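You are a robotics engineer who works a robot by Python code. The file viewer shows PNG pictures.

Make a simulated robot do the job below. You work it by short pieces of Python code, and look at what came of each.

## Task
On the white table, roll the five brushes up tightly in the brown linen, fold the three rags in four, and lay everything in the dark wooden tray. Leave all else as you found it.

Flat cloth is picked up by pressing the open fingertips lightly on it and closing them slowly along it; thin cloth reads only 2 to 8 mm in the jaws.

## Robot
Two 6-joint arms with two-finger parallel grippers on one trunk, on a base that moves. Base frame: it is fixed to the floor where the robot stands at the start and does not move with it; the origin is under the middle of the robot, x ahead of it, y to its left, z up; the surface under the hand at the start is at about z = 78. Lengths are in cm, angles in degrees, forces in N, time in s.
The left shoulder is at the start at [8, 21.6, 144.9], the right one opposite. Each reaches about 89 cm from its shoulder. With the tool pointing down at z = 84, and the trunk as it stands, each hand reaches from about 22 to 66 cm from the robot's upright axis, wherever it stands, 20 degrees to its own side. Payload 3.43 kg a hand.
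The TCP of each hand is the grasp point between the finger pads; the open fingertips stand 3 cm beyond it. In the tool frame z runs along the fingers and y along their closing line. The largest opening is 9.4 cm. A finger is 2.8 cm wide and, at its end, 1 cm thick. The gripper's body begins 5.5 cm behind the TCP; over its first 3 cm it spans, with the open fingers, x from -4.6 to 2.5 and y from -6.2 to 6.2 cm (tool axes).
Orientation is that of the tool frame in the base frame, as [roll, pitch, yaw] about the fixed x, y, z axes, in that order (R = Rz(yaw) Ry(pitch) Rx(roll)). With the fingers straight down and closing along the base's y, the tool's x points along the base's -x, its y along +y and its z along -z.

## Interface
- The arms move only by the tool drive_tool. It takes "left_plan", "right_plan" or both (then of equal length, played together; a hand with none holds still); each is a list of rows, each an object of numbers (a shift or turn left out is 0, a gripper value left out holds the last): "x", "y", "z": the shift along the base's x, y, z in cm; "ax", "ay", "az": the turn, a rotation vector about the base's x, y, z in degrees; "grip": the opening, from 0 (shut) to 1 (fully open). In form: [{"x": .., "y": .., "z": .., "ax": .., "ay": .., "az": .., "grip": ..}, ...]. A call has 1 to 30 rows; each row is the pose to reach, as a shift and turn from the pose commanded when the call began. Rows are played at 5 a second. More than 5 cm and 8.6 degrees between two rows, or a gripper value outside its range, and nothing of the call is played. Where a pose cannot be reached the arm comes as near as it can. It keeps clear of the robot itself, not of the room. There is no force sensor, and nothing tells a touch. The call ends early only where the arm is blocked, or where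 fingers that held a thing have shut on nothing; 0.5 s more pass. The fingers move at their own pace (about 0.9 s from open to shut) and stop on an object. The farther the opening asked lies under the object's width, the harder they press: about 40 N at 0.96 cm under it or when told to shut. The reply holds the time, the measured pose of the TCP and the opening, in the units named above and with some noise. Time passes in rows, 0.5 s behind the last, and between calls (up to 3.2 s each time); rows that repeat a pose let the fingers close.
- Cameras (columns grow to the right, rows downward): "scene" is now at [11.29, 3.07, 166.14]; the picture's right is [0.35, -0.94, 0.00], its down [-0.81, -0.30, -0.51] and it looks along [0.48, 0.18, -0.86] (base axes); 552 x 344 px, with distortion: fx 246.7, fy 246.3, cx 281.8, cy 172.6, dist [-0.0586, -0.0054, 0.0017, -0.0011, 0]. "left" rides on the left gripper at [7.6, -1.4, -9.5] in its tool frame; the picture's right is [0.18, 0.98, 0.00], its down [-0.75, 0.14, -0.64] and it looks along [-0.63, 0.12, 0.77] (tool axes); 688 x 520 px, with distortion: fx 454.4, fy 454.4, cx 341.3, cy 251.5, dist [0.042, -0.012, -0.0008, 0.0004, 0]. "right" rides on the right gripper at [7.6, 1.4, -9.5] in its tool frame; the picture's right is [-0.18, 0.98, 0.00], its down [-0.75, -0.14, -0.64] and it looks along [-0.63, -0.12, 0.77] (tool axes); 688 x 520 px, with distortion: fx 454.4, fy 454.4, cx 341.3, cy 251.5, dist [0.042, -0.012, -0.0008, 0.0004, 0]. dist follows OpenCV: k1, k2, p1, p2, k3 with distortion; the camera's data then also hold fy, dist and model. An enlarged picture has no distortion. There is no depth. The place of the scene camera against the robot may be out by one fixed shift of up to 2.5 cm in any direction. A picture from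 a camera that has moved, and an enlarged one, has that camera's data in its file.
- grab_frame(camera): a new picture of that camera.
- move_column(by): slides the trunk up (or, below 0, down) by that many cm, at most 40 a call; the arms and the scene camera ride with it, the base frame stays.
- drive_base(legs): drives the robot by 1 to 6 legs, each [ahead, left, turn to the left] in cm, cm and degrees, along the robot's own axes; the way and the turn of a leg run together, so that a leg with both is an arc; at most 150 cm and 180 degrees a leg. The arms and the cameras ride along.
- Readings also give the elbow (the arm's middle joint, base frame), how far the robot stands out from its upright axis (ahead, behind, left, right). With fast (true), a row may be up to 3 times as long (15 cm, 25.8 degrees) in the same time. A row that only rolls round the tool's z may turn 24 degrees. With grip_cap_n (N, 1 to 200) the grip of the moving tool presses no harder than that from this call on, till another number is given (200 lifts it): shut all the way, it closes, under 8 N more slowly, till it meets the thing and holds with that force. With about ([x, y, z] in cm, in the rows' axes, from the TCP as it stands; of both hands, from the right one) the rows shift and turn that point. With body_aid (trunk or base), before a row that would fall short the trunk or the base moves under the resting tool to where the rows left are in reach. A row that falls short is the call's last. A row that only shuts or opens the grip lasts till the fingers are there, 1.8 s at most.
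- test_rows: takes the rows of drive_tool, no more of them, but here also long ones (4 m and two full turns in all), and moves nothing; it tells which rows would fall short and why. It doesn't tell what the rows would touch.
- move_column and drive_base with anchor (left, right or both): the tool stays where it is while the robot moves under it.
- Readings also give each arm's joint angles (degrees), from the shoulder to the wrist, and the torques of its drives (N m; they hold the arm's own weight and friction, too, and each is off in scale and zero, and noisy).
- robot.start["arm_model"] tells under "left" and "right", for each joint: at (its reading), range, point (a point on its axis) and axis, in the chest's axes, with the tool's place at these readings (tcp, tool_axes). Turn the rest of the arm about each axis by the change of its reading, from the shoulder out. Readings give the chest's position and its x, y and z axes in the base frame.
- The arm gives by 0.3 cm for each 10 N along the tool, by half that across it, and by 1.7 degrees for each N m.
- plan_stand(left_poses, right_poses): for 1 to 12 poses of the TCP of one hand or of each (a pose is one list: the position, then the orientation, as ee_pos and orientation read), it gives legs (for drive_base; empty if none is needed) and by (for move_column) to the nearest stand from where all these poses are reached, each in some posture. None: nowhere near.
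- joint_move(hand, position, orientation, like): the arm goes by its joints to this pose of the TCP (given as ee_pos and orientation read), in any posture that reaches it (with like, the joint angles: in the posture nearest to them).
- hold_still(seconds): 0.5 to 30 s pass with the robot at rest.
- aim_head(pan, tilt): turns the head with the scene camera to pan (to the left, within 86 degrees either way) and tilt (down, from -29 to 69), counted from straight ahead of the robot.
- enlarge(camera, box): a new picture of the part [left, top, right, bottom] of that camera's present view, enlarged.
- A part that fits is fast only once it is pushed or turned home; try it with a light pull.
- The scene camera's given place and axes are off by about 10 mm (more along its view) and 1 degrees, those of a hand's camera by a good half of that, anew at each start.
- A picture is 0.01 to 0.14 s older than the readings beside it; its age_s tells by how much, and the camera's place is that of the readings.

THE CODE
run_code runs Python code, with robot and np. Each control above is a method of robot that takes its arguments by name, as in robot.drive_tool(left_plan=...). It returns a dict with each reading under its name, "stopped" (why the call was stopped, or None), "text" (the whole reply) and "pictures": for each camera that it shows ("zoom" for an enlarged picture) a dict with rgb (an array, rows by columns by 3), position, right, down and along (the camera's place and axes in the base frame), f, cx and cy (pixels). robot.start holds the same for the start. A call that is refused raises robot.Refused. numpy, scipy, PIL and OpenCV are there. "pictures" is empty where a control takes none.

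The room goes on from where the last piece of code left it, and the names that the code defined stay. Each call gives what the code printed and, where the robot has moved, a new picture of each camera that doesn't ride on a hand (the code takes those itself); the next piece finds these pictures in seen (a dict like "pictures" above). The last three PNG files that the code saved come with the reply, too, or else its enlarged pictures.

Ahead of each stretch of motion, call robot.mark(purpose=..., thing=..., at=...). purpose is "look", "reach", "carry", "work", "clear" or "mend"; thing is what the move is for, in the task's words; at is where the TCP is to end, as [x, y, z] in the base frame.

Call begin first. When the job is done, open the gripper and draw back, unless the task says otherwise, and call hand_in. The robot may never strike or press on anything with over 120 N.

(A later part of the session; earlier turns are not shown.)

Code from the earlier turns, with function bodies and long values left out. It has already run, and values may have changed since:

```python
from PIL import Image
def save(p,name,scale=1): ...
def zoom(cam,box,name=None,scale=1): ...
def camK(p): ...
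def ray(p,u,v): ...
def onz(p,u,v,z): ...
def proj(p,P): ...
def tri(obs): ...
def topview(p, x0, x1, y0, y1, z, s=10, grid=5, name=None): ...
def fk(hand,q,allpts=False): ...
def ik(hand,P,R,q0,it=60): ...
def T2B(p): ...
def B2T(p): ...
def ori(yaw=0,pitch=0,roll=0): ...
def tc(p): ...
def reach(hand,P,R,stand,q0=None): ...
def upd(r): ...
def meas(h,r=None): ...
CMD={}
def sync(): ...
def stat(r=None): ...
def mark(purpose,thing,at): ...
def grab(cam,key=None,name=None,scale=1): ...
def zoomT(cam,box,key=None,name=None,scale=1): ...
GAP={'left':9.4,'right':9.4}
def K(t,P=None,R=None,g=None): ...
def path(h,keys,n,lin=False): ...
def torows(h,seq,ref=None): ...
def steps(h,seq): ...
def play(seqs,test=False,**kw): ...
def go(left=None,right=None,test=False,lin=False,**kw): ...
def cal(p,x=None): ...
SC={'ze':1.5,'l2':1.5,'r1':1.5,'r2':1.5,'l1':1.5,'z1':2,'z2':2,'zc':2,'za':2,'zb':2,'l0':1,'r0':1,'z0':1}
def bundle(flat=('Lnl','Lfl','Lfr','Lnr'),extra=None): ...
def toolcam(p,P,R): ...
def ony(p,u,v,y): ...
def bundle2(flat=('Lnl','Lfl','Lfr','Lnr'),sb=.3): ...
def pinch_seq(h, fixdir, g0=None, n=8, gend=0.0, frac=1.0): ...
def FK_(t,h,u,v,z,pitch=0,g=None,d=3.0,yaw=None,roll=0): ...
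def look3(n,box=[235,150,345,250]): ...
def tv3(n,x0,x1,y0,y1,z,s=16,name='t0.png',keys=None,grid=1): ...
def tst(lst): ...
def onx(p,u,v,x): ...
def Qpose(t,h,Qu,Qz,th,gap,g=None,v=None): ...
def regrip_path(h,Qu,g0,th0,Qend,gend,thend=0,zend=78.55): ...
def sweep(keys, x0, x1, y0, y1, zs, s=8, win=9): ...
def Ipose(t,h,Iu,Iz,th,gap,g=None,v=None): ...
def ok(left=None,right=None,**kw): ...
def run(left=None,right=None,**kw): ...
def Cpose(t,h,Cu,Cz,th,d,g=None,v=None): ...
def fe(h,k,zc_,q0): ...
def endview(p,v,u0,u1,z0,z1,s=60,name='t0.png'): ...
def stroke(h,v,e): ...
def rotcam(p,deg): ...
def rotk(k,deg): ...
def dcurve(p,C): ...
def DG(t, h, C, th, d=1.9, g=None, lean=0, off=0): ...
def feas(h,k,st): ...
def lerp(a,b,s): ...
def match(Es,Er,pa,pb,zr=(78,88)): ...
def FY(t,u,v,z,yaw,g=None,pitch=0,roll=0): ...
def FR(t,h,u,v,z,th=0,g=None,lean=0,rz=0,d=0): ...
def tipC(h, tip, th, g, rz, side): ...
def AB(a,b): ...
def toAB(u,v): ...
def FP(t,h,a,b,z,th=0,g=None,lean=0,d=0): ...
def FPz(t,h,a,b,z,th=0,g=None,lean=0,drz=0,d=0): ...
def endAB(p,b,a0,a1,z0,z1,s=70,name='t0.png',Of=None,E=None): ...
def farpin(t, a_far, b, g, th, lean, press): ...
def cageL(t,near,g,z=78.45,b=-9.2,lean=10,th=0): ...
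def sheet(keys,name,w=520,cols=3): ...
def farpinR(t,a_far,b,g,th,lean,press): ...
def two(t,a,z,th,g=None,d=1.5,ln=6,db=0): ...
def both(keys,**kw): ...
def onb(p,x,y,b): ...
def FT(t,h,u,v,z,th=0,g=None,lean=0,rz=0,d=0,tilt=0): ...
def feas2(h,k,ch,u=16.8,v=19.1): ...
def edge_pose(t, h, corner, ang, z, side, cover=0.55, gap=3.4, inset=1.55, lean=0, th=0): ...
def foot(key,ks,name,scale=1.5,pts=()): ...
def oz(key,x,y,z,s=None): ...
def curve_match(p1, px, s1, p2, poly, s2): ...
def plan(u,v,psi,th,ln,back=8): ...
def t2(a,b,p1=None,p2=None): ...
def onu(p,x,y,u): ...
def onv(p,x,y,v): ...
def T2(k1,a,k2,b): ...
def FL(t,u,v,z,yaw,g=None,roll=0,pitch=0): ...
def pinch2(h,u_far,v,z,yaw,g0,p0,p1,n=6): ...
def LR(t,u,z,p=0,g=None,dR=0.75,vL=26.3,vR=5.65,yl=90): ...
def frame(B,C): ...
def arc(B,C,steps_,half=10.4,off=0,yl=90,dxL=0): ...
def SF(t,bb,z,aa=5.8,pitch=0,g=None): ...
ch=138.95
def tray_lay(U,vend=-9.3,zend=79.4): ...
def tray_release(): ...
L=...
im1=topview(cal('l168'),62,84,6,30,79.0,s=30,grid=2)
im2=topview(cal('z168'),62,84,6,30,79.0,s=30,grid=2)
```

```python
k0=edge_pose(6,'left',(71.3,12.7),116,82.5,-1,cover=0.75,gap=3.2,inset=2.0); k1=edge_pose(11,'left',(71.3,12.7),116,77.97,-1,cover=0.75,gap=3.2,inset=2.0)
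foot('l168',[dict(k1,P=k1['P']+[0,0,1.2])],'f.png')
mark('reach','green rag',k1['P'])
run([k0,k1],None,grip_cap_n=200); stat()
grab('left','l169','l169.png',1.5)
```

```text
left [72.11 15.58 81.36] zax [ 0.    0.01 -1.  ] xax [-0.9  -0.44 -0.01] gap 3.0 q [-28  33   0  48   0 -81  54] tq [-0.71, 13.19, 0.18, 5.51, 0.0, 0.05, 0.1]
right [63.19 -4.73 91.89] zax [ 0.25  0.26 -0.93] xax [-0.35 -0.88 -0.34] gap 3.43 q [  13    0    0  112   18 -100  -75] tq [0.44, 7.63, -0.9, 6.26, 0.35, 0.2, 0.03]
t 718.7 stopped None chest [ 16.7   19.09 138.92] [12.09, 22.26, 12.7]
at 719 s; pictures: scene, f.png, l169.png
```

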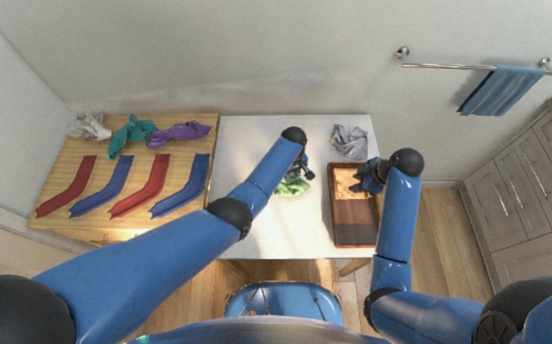

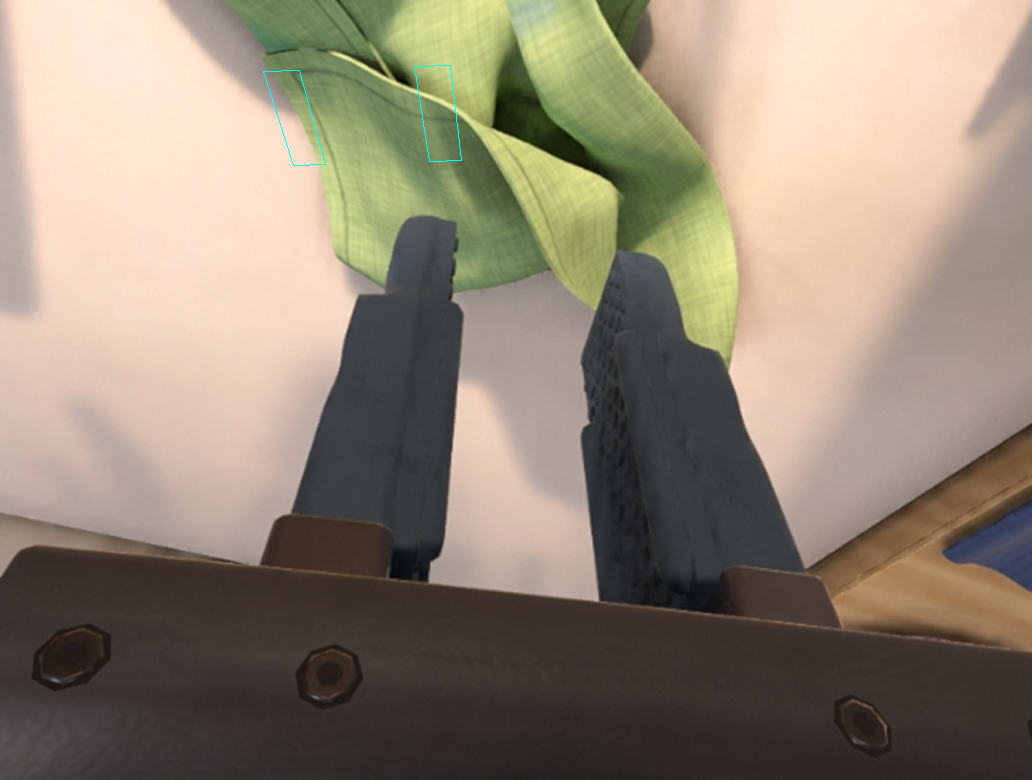

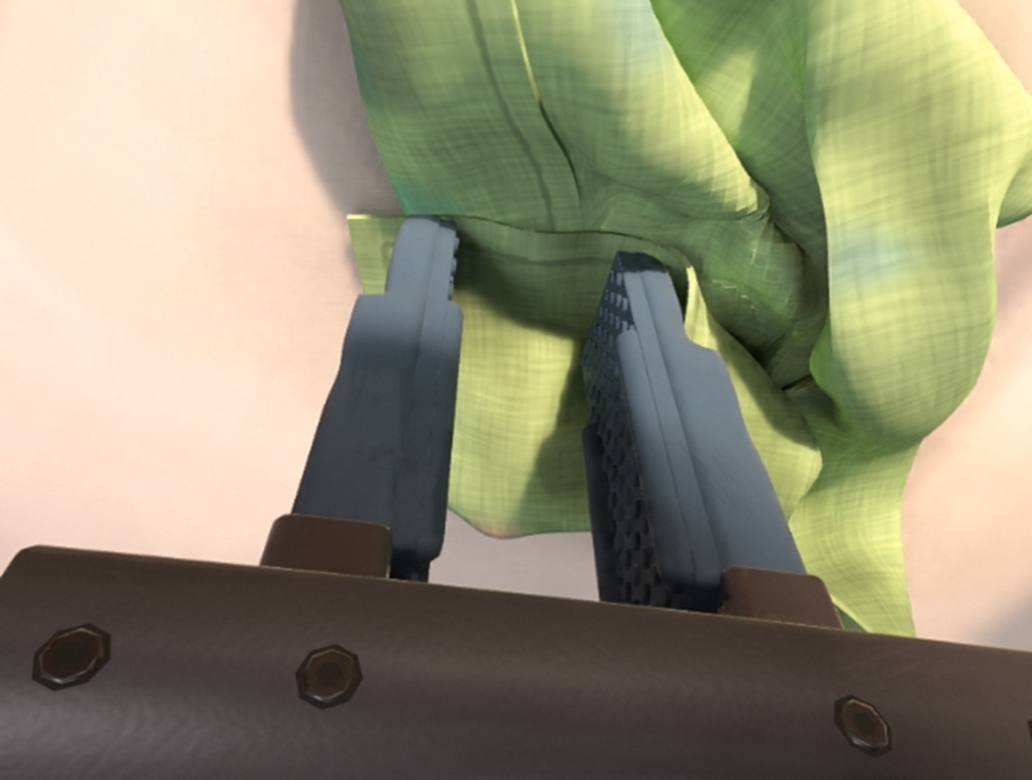

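```python
def pinch3(h,c,ang,z,g0,p0,p1,fix=1,n=7,lean=0):
    # c: fingertip centre at gap g0; closing axis heading ang; fix=+1 keeps the +a finger still
    a=np.array([np.cos(np.radians(ang)),np.sin(np.radians(ang))]); seq=[]; gs=np.linspace(g0,0,n+1)
    for i in range(1,n+2):
        gm=max(gs[i-1],0.3); q=np.array(c[:2])+a*fix*(g0-gm)/2
        k=FR(0,h,q[0],q[1],z+1e-3*i,p0+(p1-p0)*(i-1)/n,rz=ang,lean=lean)
        k['P'][2]+=1.4*abs(k['R'][2,0])
        seq.append((k['P'],k['R'],gs[min(i,n)]))
    return seq
P,R=CMD['left']; c=P+3*R[:,2]; GAP['left']=3.0
s=pinch3('left',c,116,77.97,3.0,2.0,3.0)
play({'left':[(s[0][0],s[0][1],3.0)]+s},grip_cap_n=200); stat()
grab('left','l170','l170.png',1.5)
```

```text
left [71.7  16.58 81.4 ] zax [-0.02  0.04 -1.  ] xax [-0.9  -0.44 -0.01] gap 0.24 q [-28  33   0  48  -2 -83  54] tq [-0.37, 12.25, 0.09, 5.1, -0.27, -0.49, 0.08]
right [63.2  -4.74 91.89] zax [ 0.25  0.26 -0.93] xax [-0.35 -0.88 -0.34] gap 3.43 q [  13    0    0  112   18 -100  -75] tq [0.37, 7.47, -0.82, 6.22, 0.33, 0.23, 0.02]
t 720.9 stopped None chest [ 16.72  19.08 138.92] [12.09, 22.26, 12.7]
at 721 s; pictures: scene, l170.png
```

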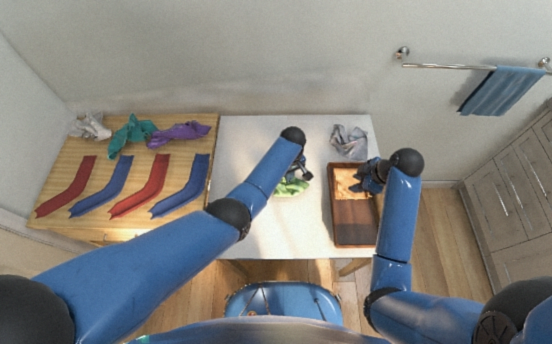

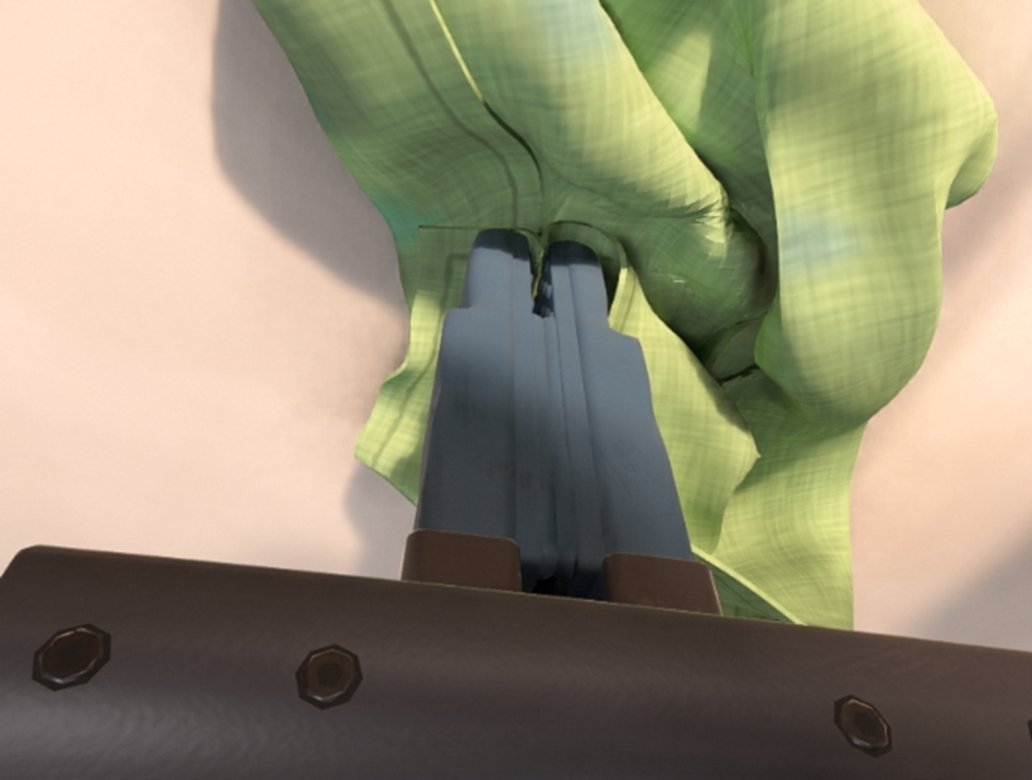

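```python
L=[FR(4,'left',71.5,17.5,83,4,rz=105),FR(16,'left',69,30,88.5,8,rz=35,lean=6)]
Rk=[FR(6,'right',64,-2,88,10,rz=-27,lean=10,g=3.2),FR(16,'right',65.5,5.5,85,3,rz=-30,lean=4,g=3.0)]
mark('work','green rag',L[-1]['P'])
run(L,Rk,grip_cap_n=200); stat()
look3(171,[240,130,340,205])
```

```text
left [68.53 29.96 91.5 ] zax [ 0.18 -0.01 -0.98] xax [-0.55  0.83 -0.11] gap 0.24 q [ -15   11    0  100   -2 -100  -42] tq [-0.04, 11.18, 0.33, 8.63, 0.05, 0.38, -0.1]
right [65.25  5.44 88.08] zax [ 0.08  0.04 -1.  ] xax [-0.49 -0.87 -0.07] gap 3.13 q [ -10    7    0   99    1 -101  -49] tq [0.43, 9.49, -0.87, 5.92, 0.06, 0.14, 0.02]
t 724.7 stopped None chest [ 16.81  19.1  138.92] [12.09, 22.26, 12.7]
at 725 s; pictures: scene, l171.png, r171.png, z171.png
```

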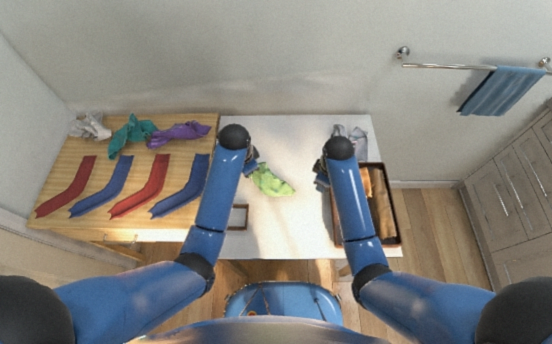

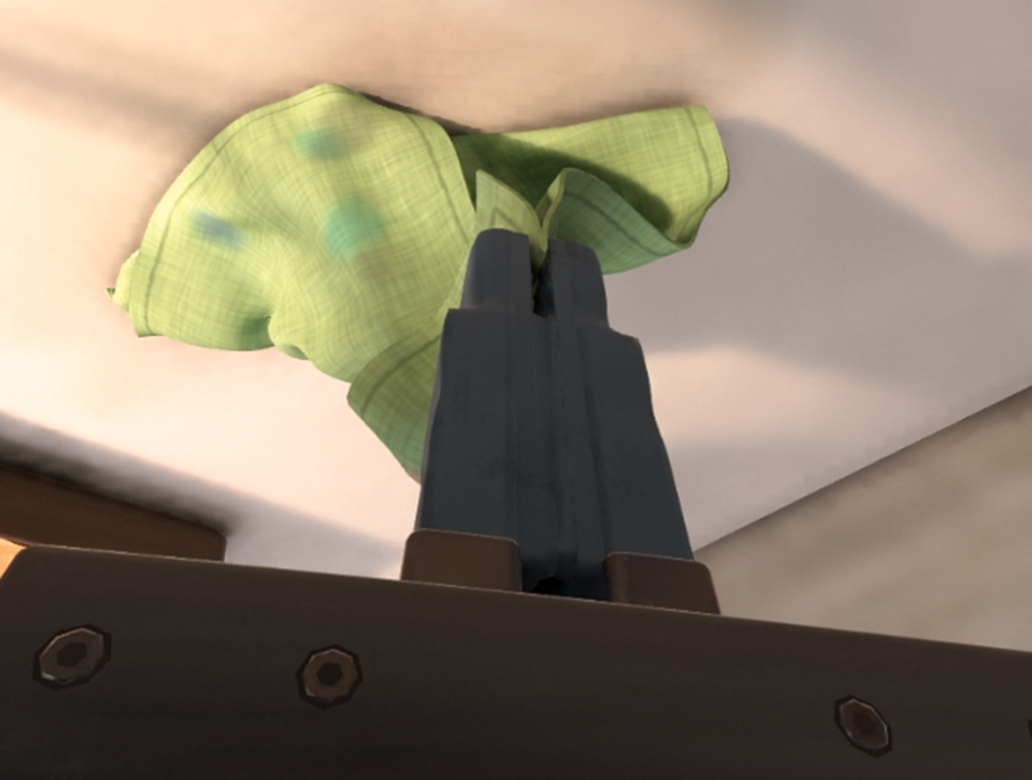

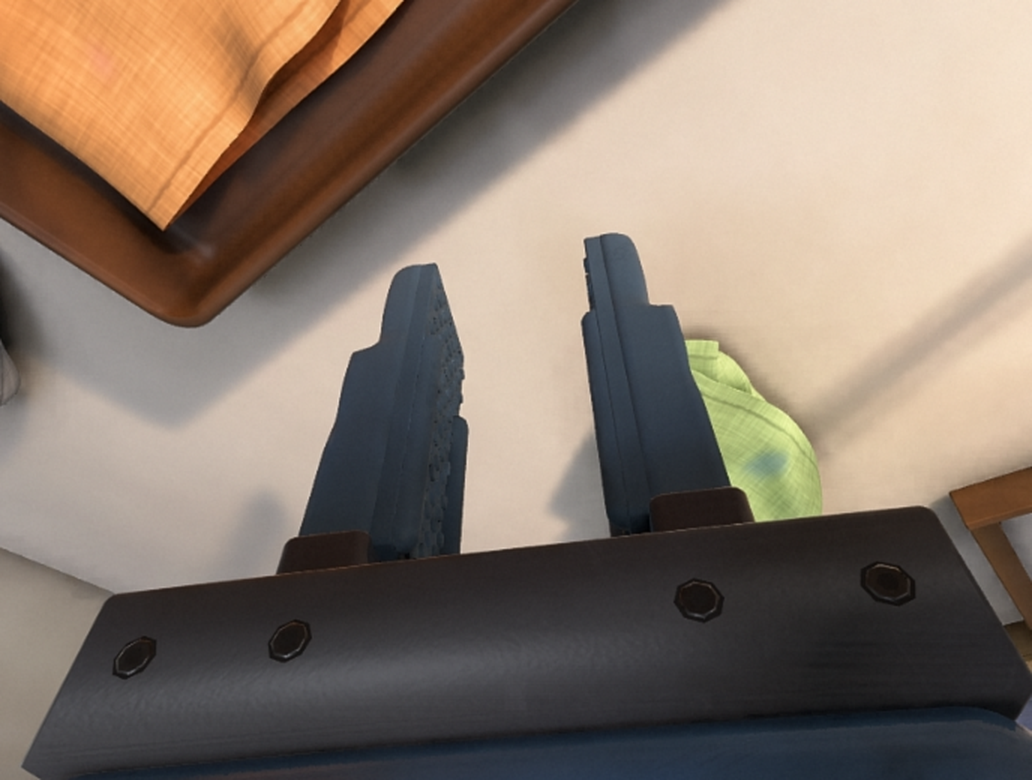

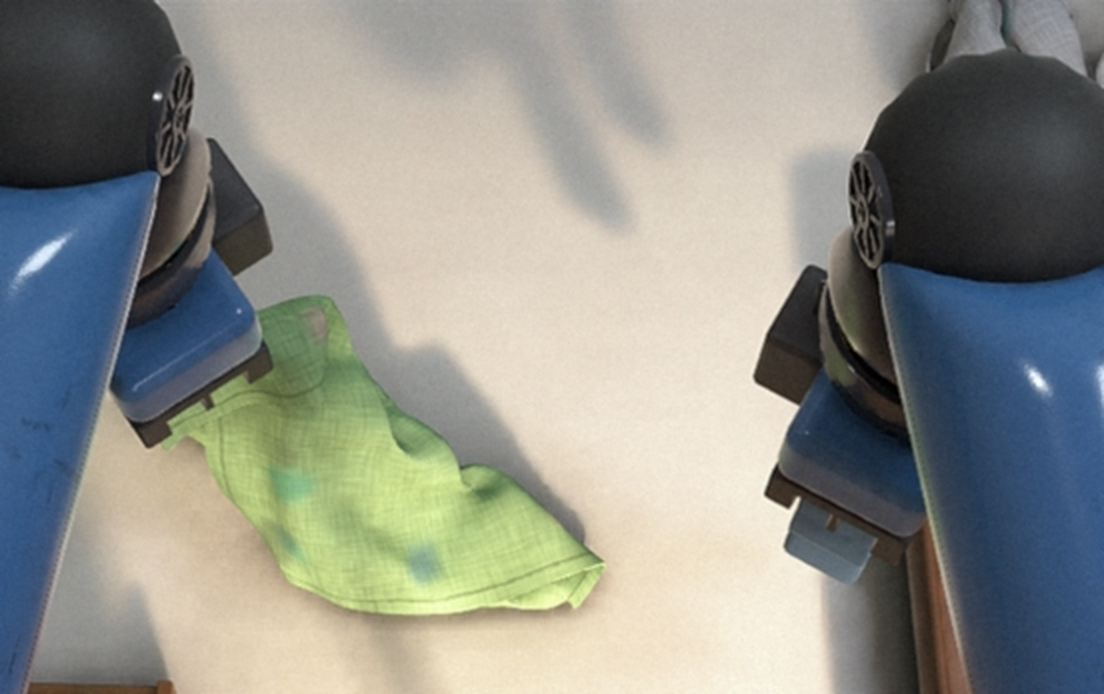

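```python
zoomT('left',[60,40,340,300],'lz171','lz171.png',1.7); SC['lz171']=1.7
zoomT('scene',[248,158,302,202],'y171','y171.png',2); SC['y171']=2
zoomT('right',[430,200,580,360],'rz171','rz171.png',1.3); SC['rz171']=1.3
```

```text
at 725 s; pictures: lz171.png, y171.png, rz171.png
```

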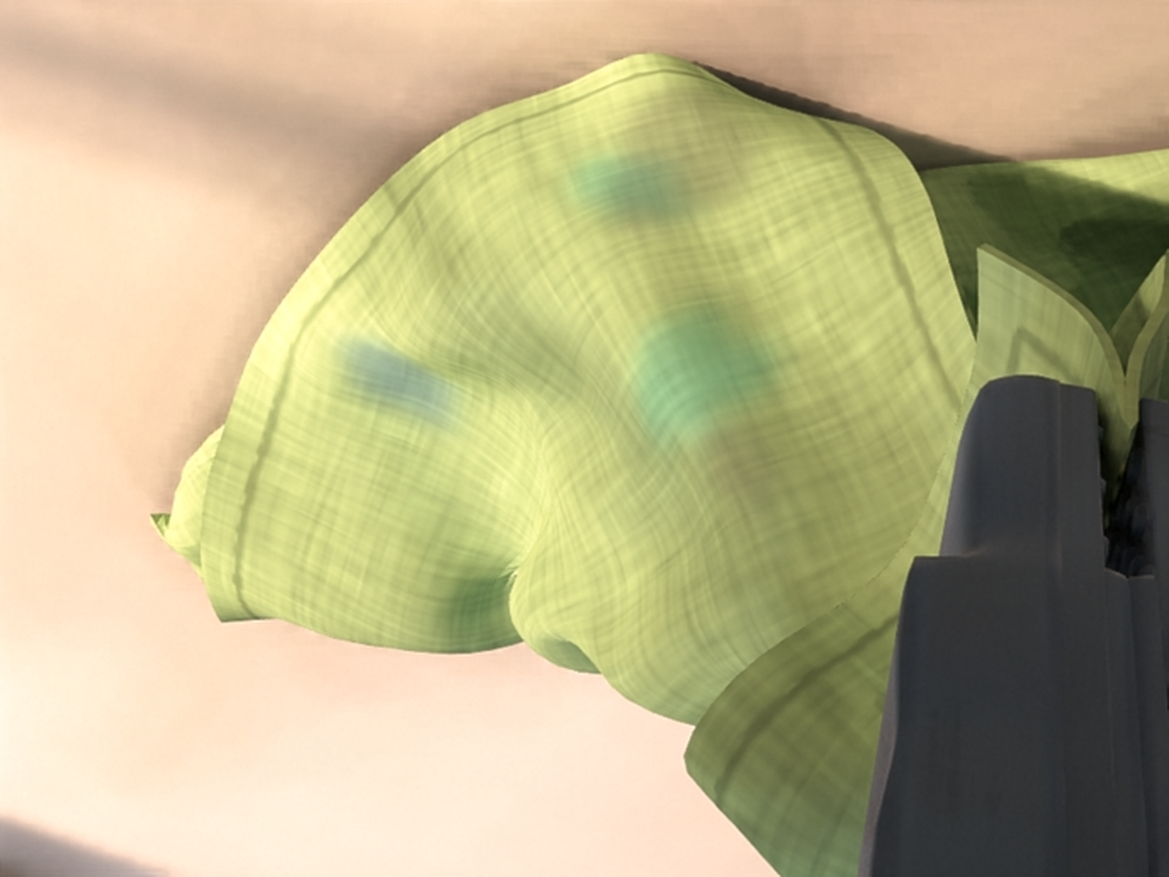

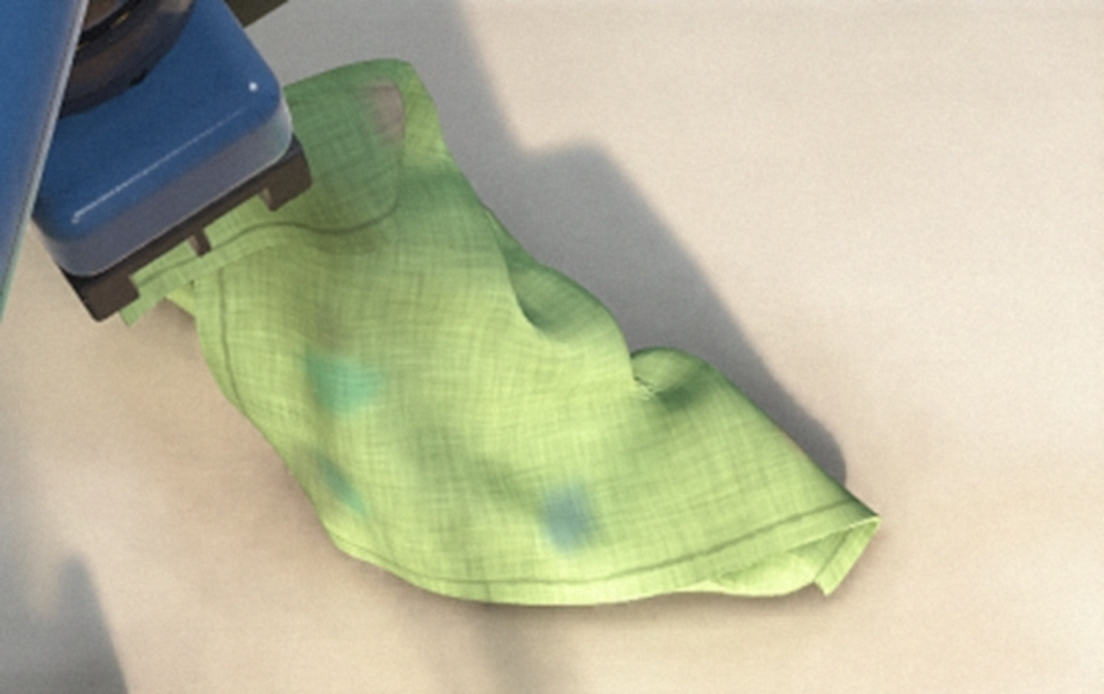

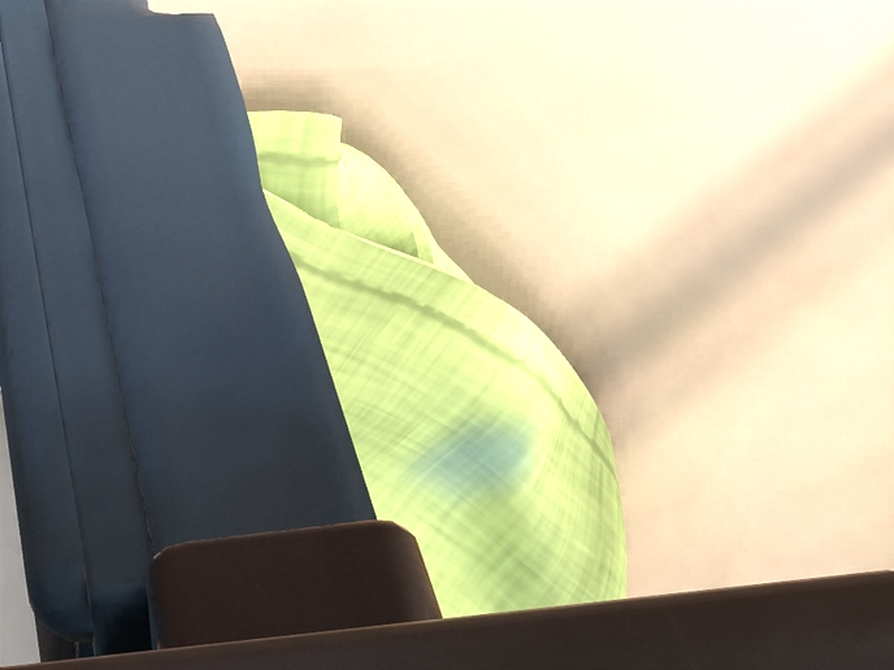

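```python
L=[FR(6,'left',71,28,97,18,rz=22,lean=3),FR(14,'left',74,26,110.5,33,rz=10,lean=0)]
mark('work','green rag',L[-1]['P'])
run(L,None,grip_cap_n=200); stat()
look3(172,[225,85,325,200])
```

```text
left [ 72.38  25.7  113.13] zax [ 0.54  0.09 -0.84] xax [-0.18  0.98 -0.  ] gap 0.24 q [ -25   24    0  119  -20 -113  -68] tq [-0.37, 13.62, 0.13, 7.08, -0.12, 0.73, -0.06]
right [65.24  5.45 88.07] zax [ 0.08  0.04 -1.  ] xax [-0.49 -0.87 -0.07] gap 3.13 q [ -10    7    0   99    1 -101  -49] tq [0.38, 9.71, -0.88, 6.26, 0.0, 0.08, 0.02]
t 728.3 stopped None chest [ 16.79  19.1  138.92] [12.09, 22.26, 12.7]
at 731 s; pictures: scene, l172.png, r172.png, z172.png
```

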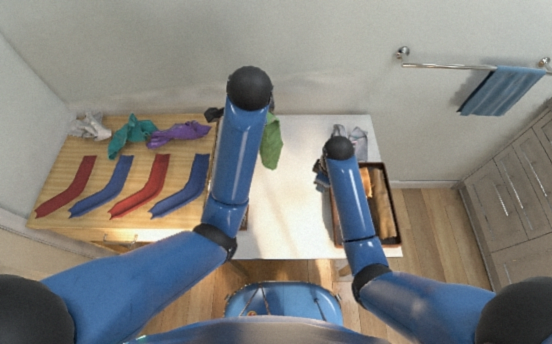

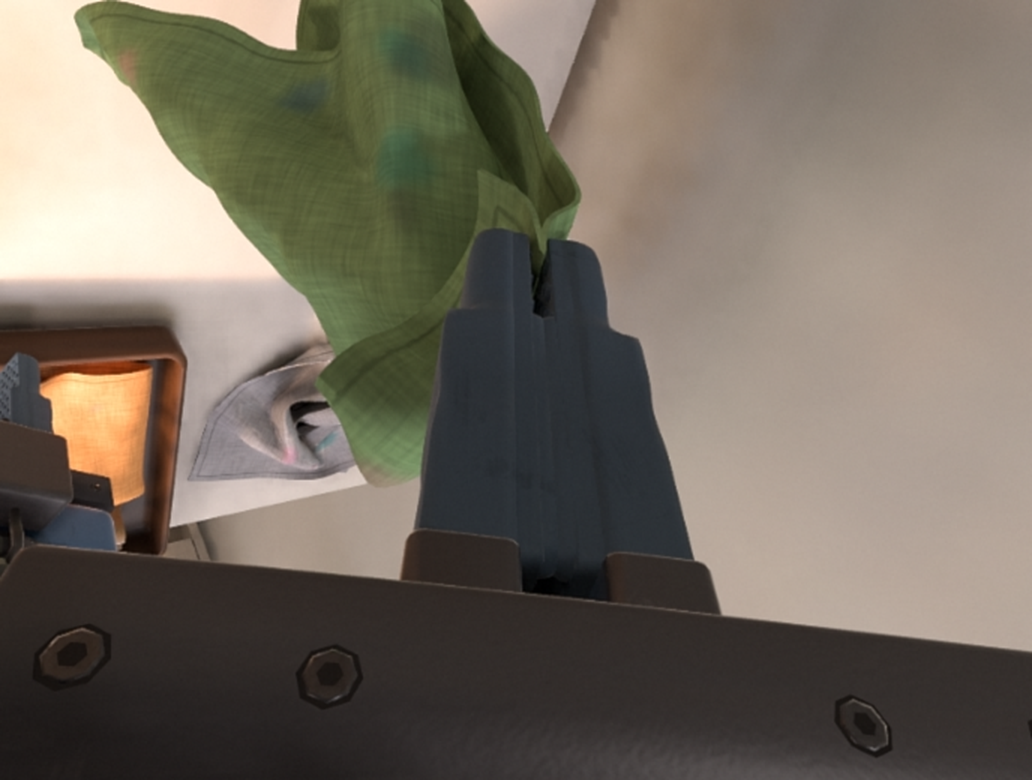

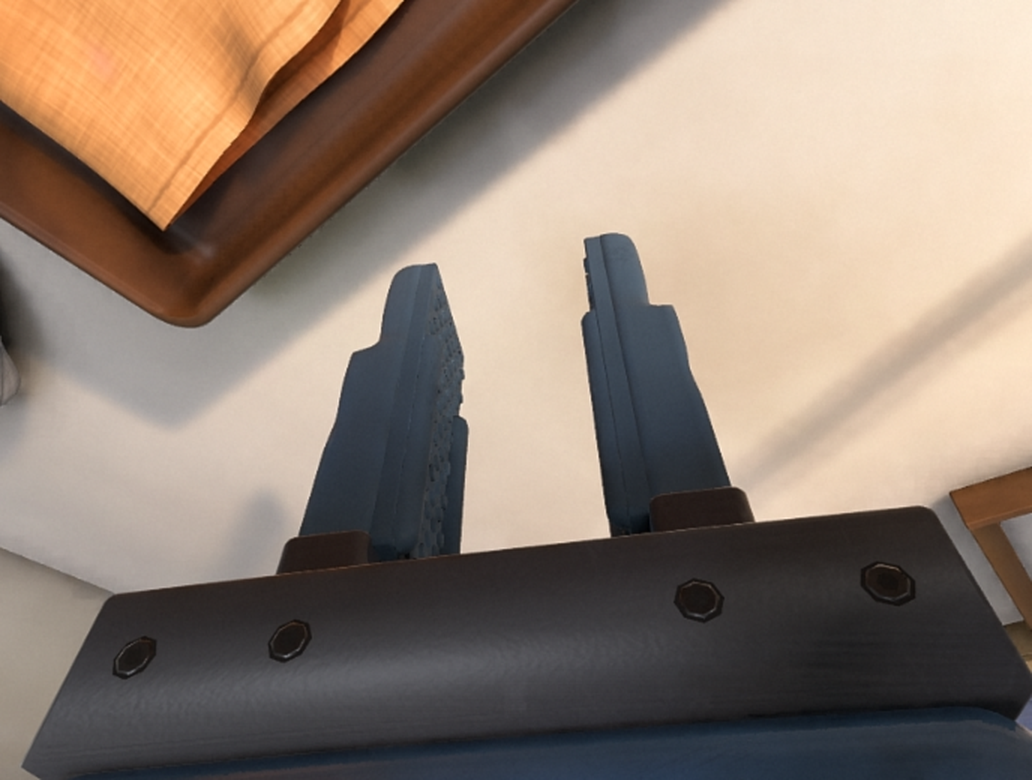

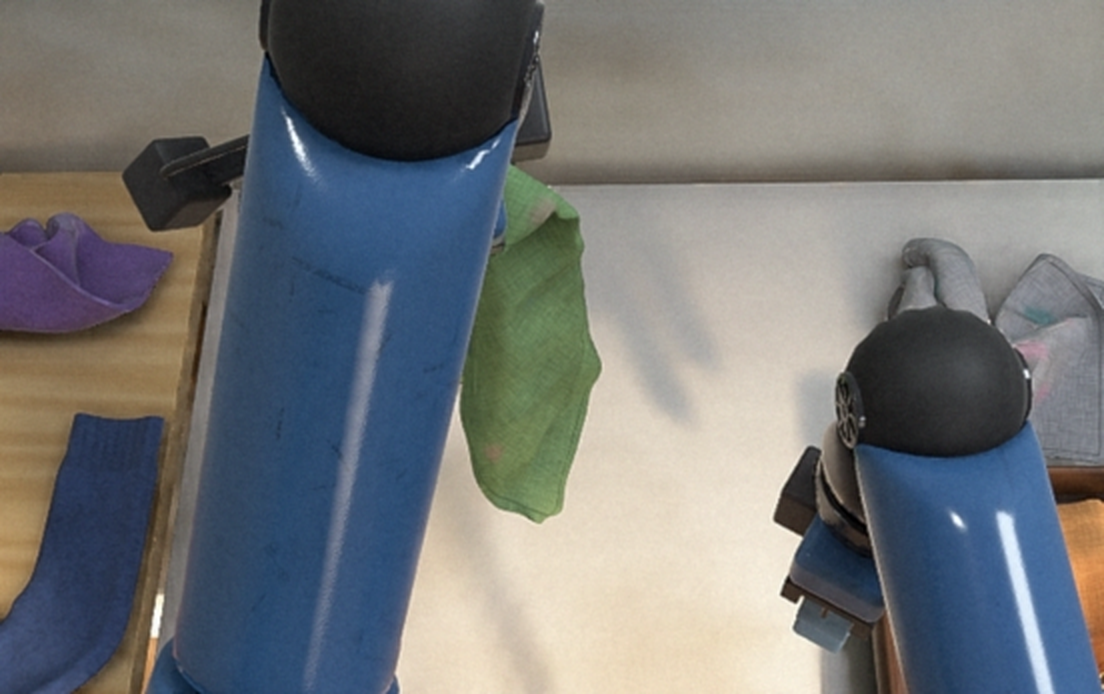

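```python
L=[FR(16,'left',80,21,111.5,8,rz=105,lean=30)]
Rk=[FR(6,'right',66,7,89,3,rz=-42,lean=28,g=3.6),FR(16,'right',68.5,13.5,93,0,rz=-58,lean=68,g=4.2)]
print(feas2('left',L[0],ch))
mark('reach','green rag',(76,19,91))
run(L,Rk,grip_cap_n=200); stat()
grab('right','r173','r173.png',1.5); grab('left','l173','l173.png',1.0)
```

```text
(array([ -30,   38,    0,   94,  -28, -112,   27]), np.float64(0.0))
left [ 78.65  20.18 114.17] zax [ 0.45  0.25 -0.86] xax [-0.85 -0.16 -0.5 ] gap 0.24 q [ -30   39    0   94  -28 -112   27] tq [0.02, 17.64, 0.28, 7.69, -0.27, 0.5, 0.04]
right [66.09 11.99 94.2 ] zax [ 0.79  0.49 -0.37] xax [-0.32 -0.19 -0.93] gap 4.24 q [-10 -16   0 110  38 -34 -42] tq [0.59, 3.24, -0.83, 7.05, 0.54, 0.87, -0.01]
t 734.8 stopped None chest [ 16.8   19.09 138.92] [12.09, 22.26, 12.7]
at 737 s; pictures: scene, r173.png, l173.png
```

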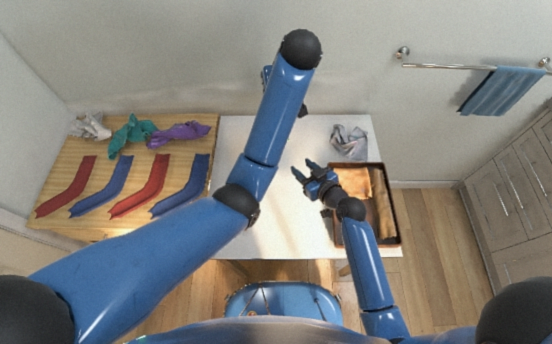

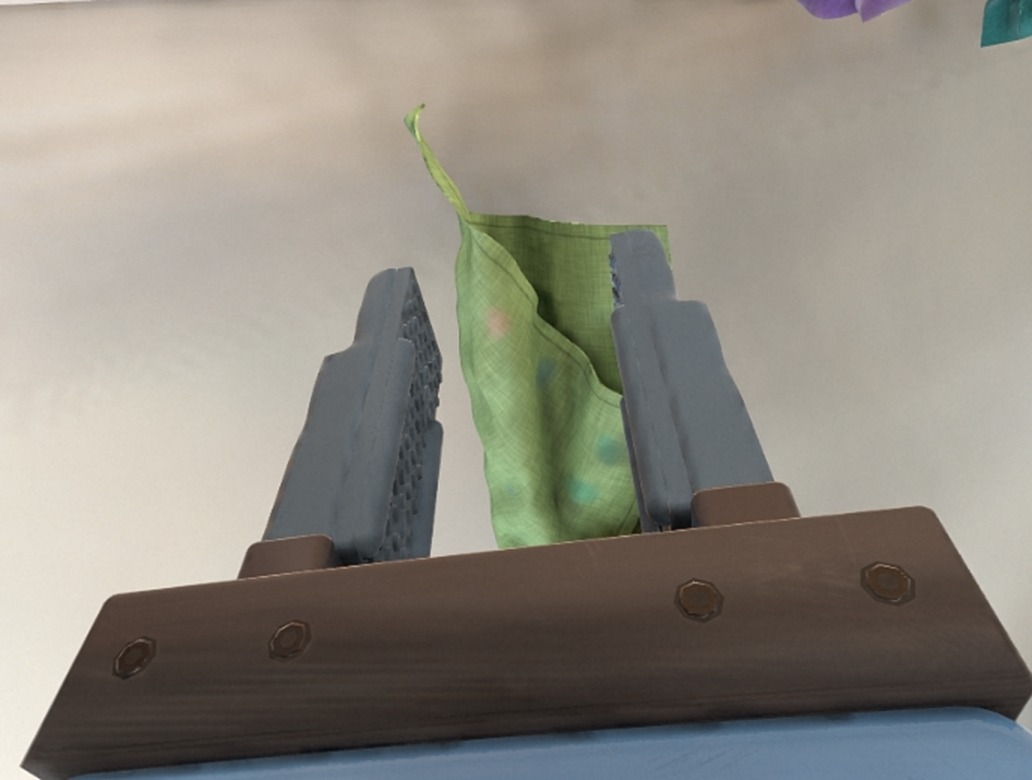

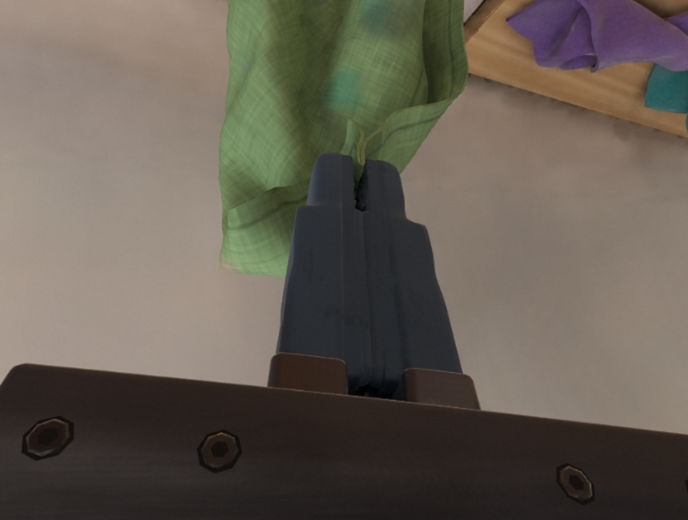

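```python
L=[FY(9,80,21,111.5,75,pitch=31,roll=0)]
print(feas2('left',L[0],ch))
run(L,None,grip_cap_n=200); stat()
grab('right','r174','r174.png',1.5); grab('left','l174','l174.png',1.0)
```

```text
(array([ -24,   34,    0,  104,  -13, -108,   92]), np.float64(0.0))
left [ 78.47  21.   114.17] zax [ 0.51  0.   -0.86] xax [-0.22 -0.97 -0.14] gap 0.22 q [ -25   34    0  104  -13 -108   92] tq [-0.73, 16.96, 0.15, 7.03, -0.26, 0.96, 0.11]
right [66.08 11.99 94.2 ] zax [ 0.79  0.49 -0.38] xax [-0.32 -0.2  -0.93] gap 4.24 q [-10 -16   0 111  38 -34 -42] tq [0.43, 3.52, -0.87, 7.19, 0.42, 0.83, 0.06]
t 738.7 stopped None chest [ 16.78  19.11 138.92] [12.09, 22.26, 12.7]
at 741 s; pictures: scene, r174.png, l174.png
```

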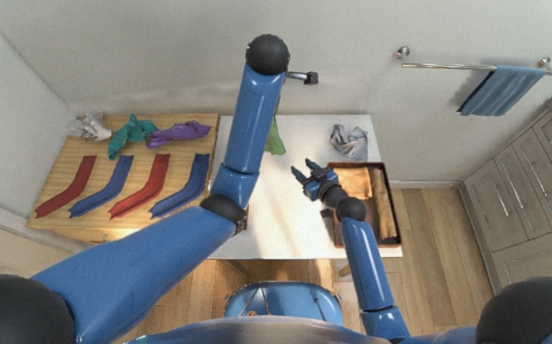

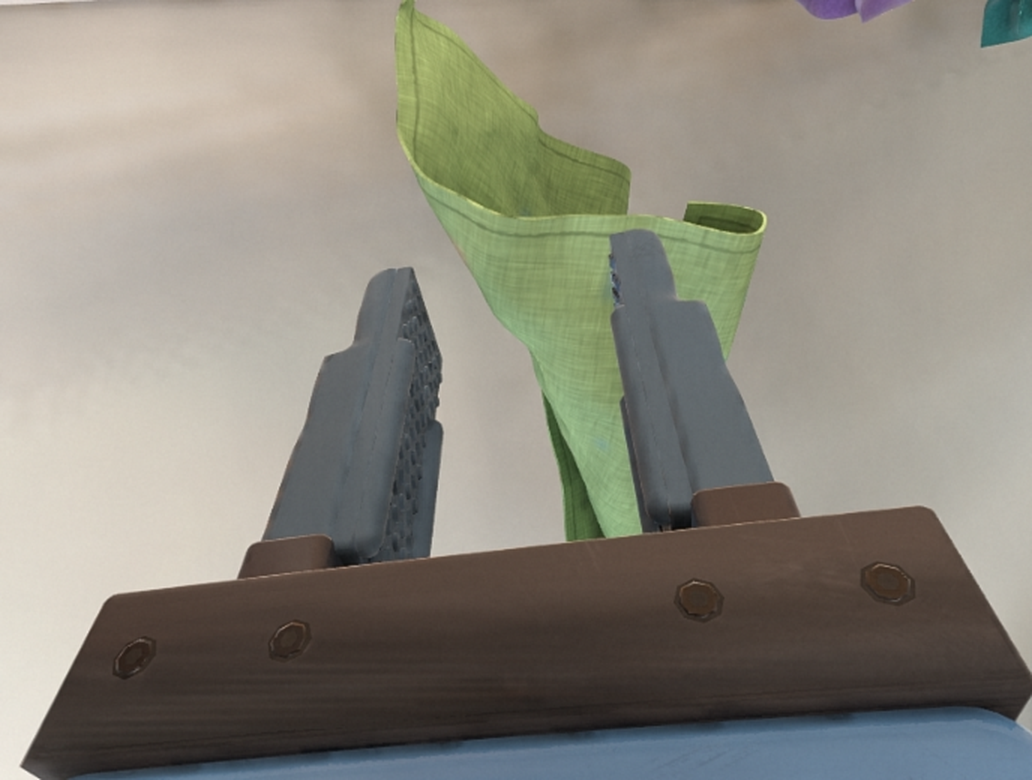

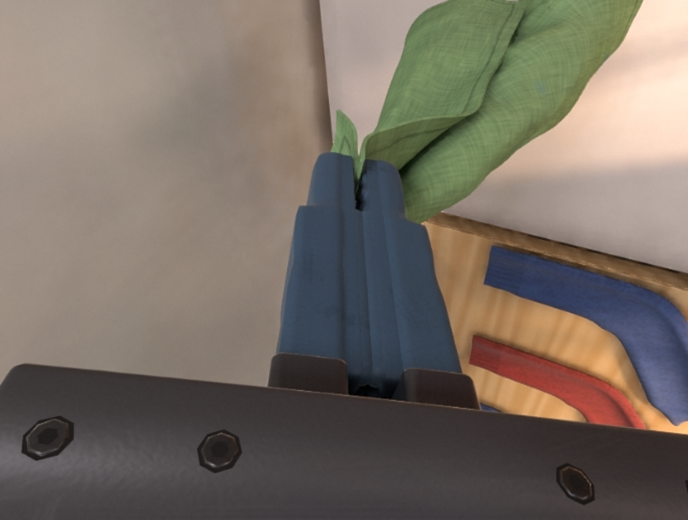

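```python
r=cal('r174'); G=np.array([80,21,111.5])
for nm,px in [('A',(630,168)),('E',(687,203)),('Ebend',(765,215)),('C',(405,0)),('near mid',(520,218)),('right bend',(403,135))]:
    c,w=ray(r,px[0]/1.5,px[1]/1.5); w=w/np.linalg.norm(w)
    print(nm,[ (np.round(c+w*d,1).tolist(),float(round(np.linalg.norm(c+w*d-G),1))) for d in (24,27,30,33,36)])
zoomT('scene',[255,95,305,170],'z174','z174.png',1.6); SC['z174']=1.6
zoomT('left',[330,0,688,240],'lz174','lz174.png',1.4); SC['lz174']=1.4
```

```text
A [([73.7, 20.9, 90.9], 21.5), ([76.1, 22.8, 91.1], 20.9), ([78.5, 24.6, 91.2], 20.7), ([80.9, 26.4, 91.3], 20.9), ([83.3, 28.2, 91.4], 21.6)]
E [([72.6, 22.2, 92.3], 20.6), ([74.8, 24.2, 92.6], 19.8), ([77.1, 26.1, 92.9], 19.5), ([79.3, 28.1, 93.2], 19.6), ([81.5, 30.1, 93.5], 20.2)]
Ebend [([70.9, 23.8, 93.1], 20.8), ([72.9, 26.0, 93.5], 20.0), ([74.9, 28.2, 93.8], 19.7), ([77.0, 30.4, 94.2], 19.9), ([79.0, 32.5, 94.6], 20.5)]
C [([76.4, 15.3, 85.0], 27.4), ([79.1, 16.4, 84.4], 27.5), ([81.8, 17.5, 83.7], 28.0), ([84.5, 18.7, 83.1], 28.9), ([87.2, 19.8, 82.5], 29.9)]
near mid [([75.8, 17.7, 91.9], 20.3), ([78.4, 19.1, 92.2], 19.5), ([81.1, 20.5, 92.4], 19.1), ([83.7, 21.9, 92.6], 19.2), ([86.3, 23.3, 92.9], 19.8)]
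right bend [([77.2, 14.6, 88.7], 23.9), ([80.0, 15.7, 88.5], 23.6), ([82.8, 16.7, 88.3], 23.7), ([85.6, 17.7, 88.2], 24.2), ([88.4, 18.8, 88.0], 25.1)]
at 744 s; pictures: z174.png, lz174.png
```

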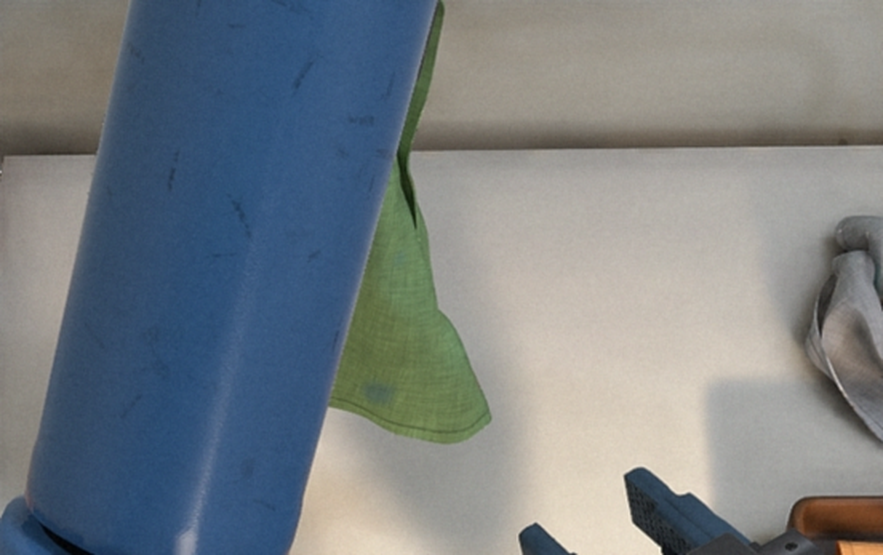

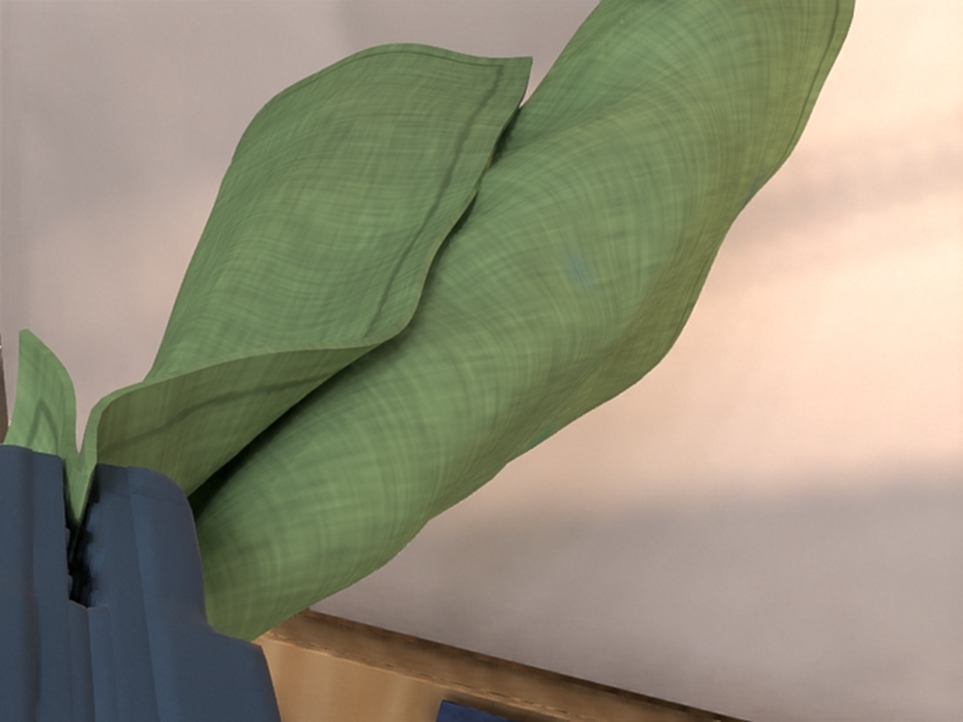

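```python
L=[FY(4,78,21,107,75,pitch=29),FY(11,67,22,95,75,pitch=20,roll=-3),FY(18,56,25,85,75,pitch=8,roll=-8)]
Rk=[FR(7,'right',66,3,92,0,rz=-50,lean=40,g=3.6),FR(16,'right',67,1,89,0,rz=-35,lean=14,g=3.0)]
mark('work','green rag',L[-1]['P'])
run(L,Rk,grip_cap_n=200); stat()
look3(175,[240,130,340,215])
```

```text
left [55.57 25.43 88.01] zax [ 0.14 -0.14 -0.98] xax [-0.28 -0.96  0.1 ] gap 0.22 q [-24  -7   0 114   4 -96  99] tq [-0.71, 6.86, 0.19, 8.31, 0.06, 0.17, 0.09]
right [66.61  0.45 92.03] zax [ 0.14  0.2  -0.97] xax [-0.56 -0.79 -0.24] gap 3.02 q [   2    7    0  105   12 -104  -53] tq [0.4, 9.36, -0.85, 6.34, 0.25, 0.2, 0.05]
t 747.9 stopped None chest [ 16.79  19.11 138.92] [12.09, 22.26, 12.7]
at 748 s; pictures: scene, l175.png, r175.png, z175.png
```

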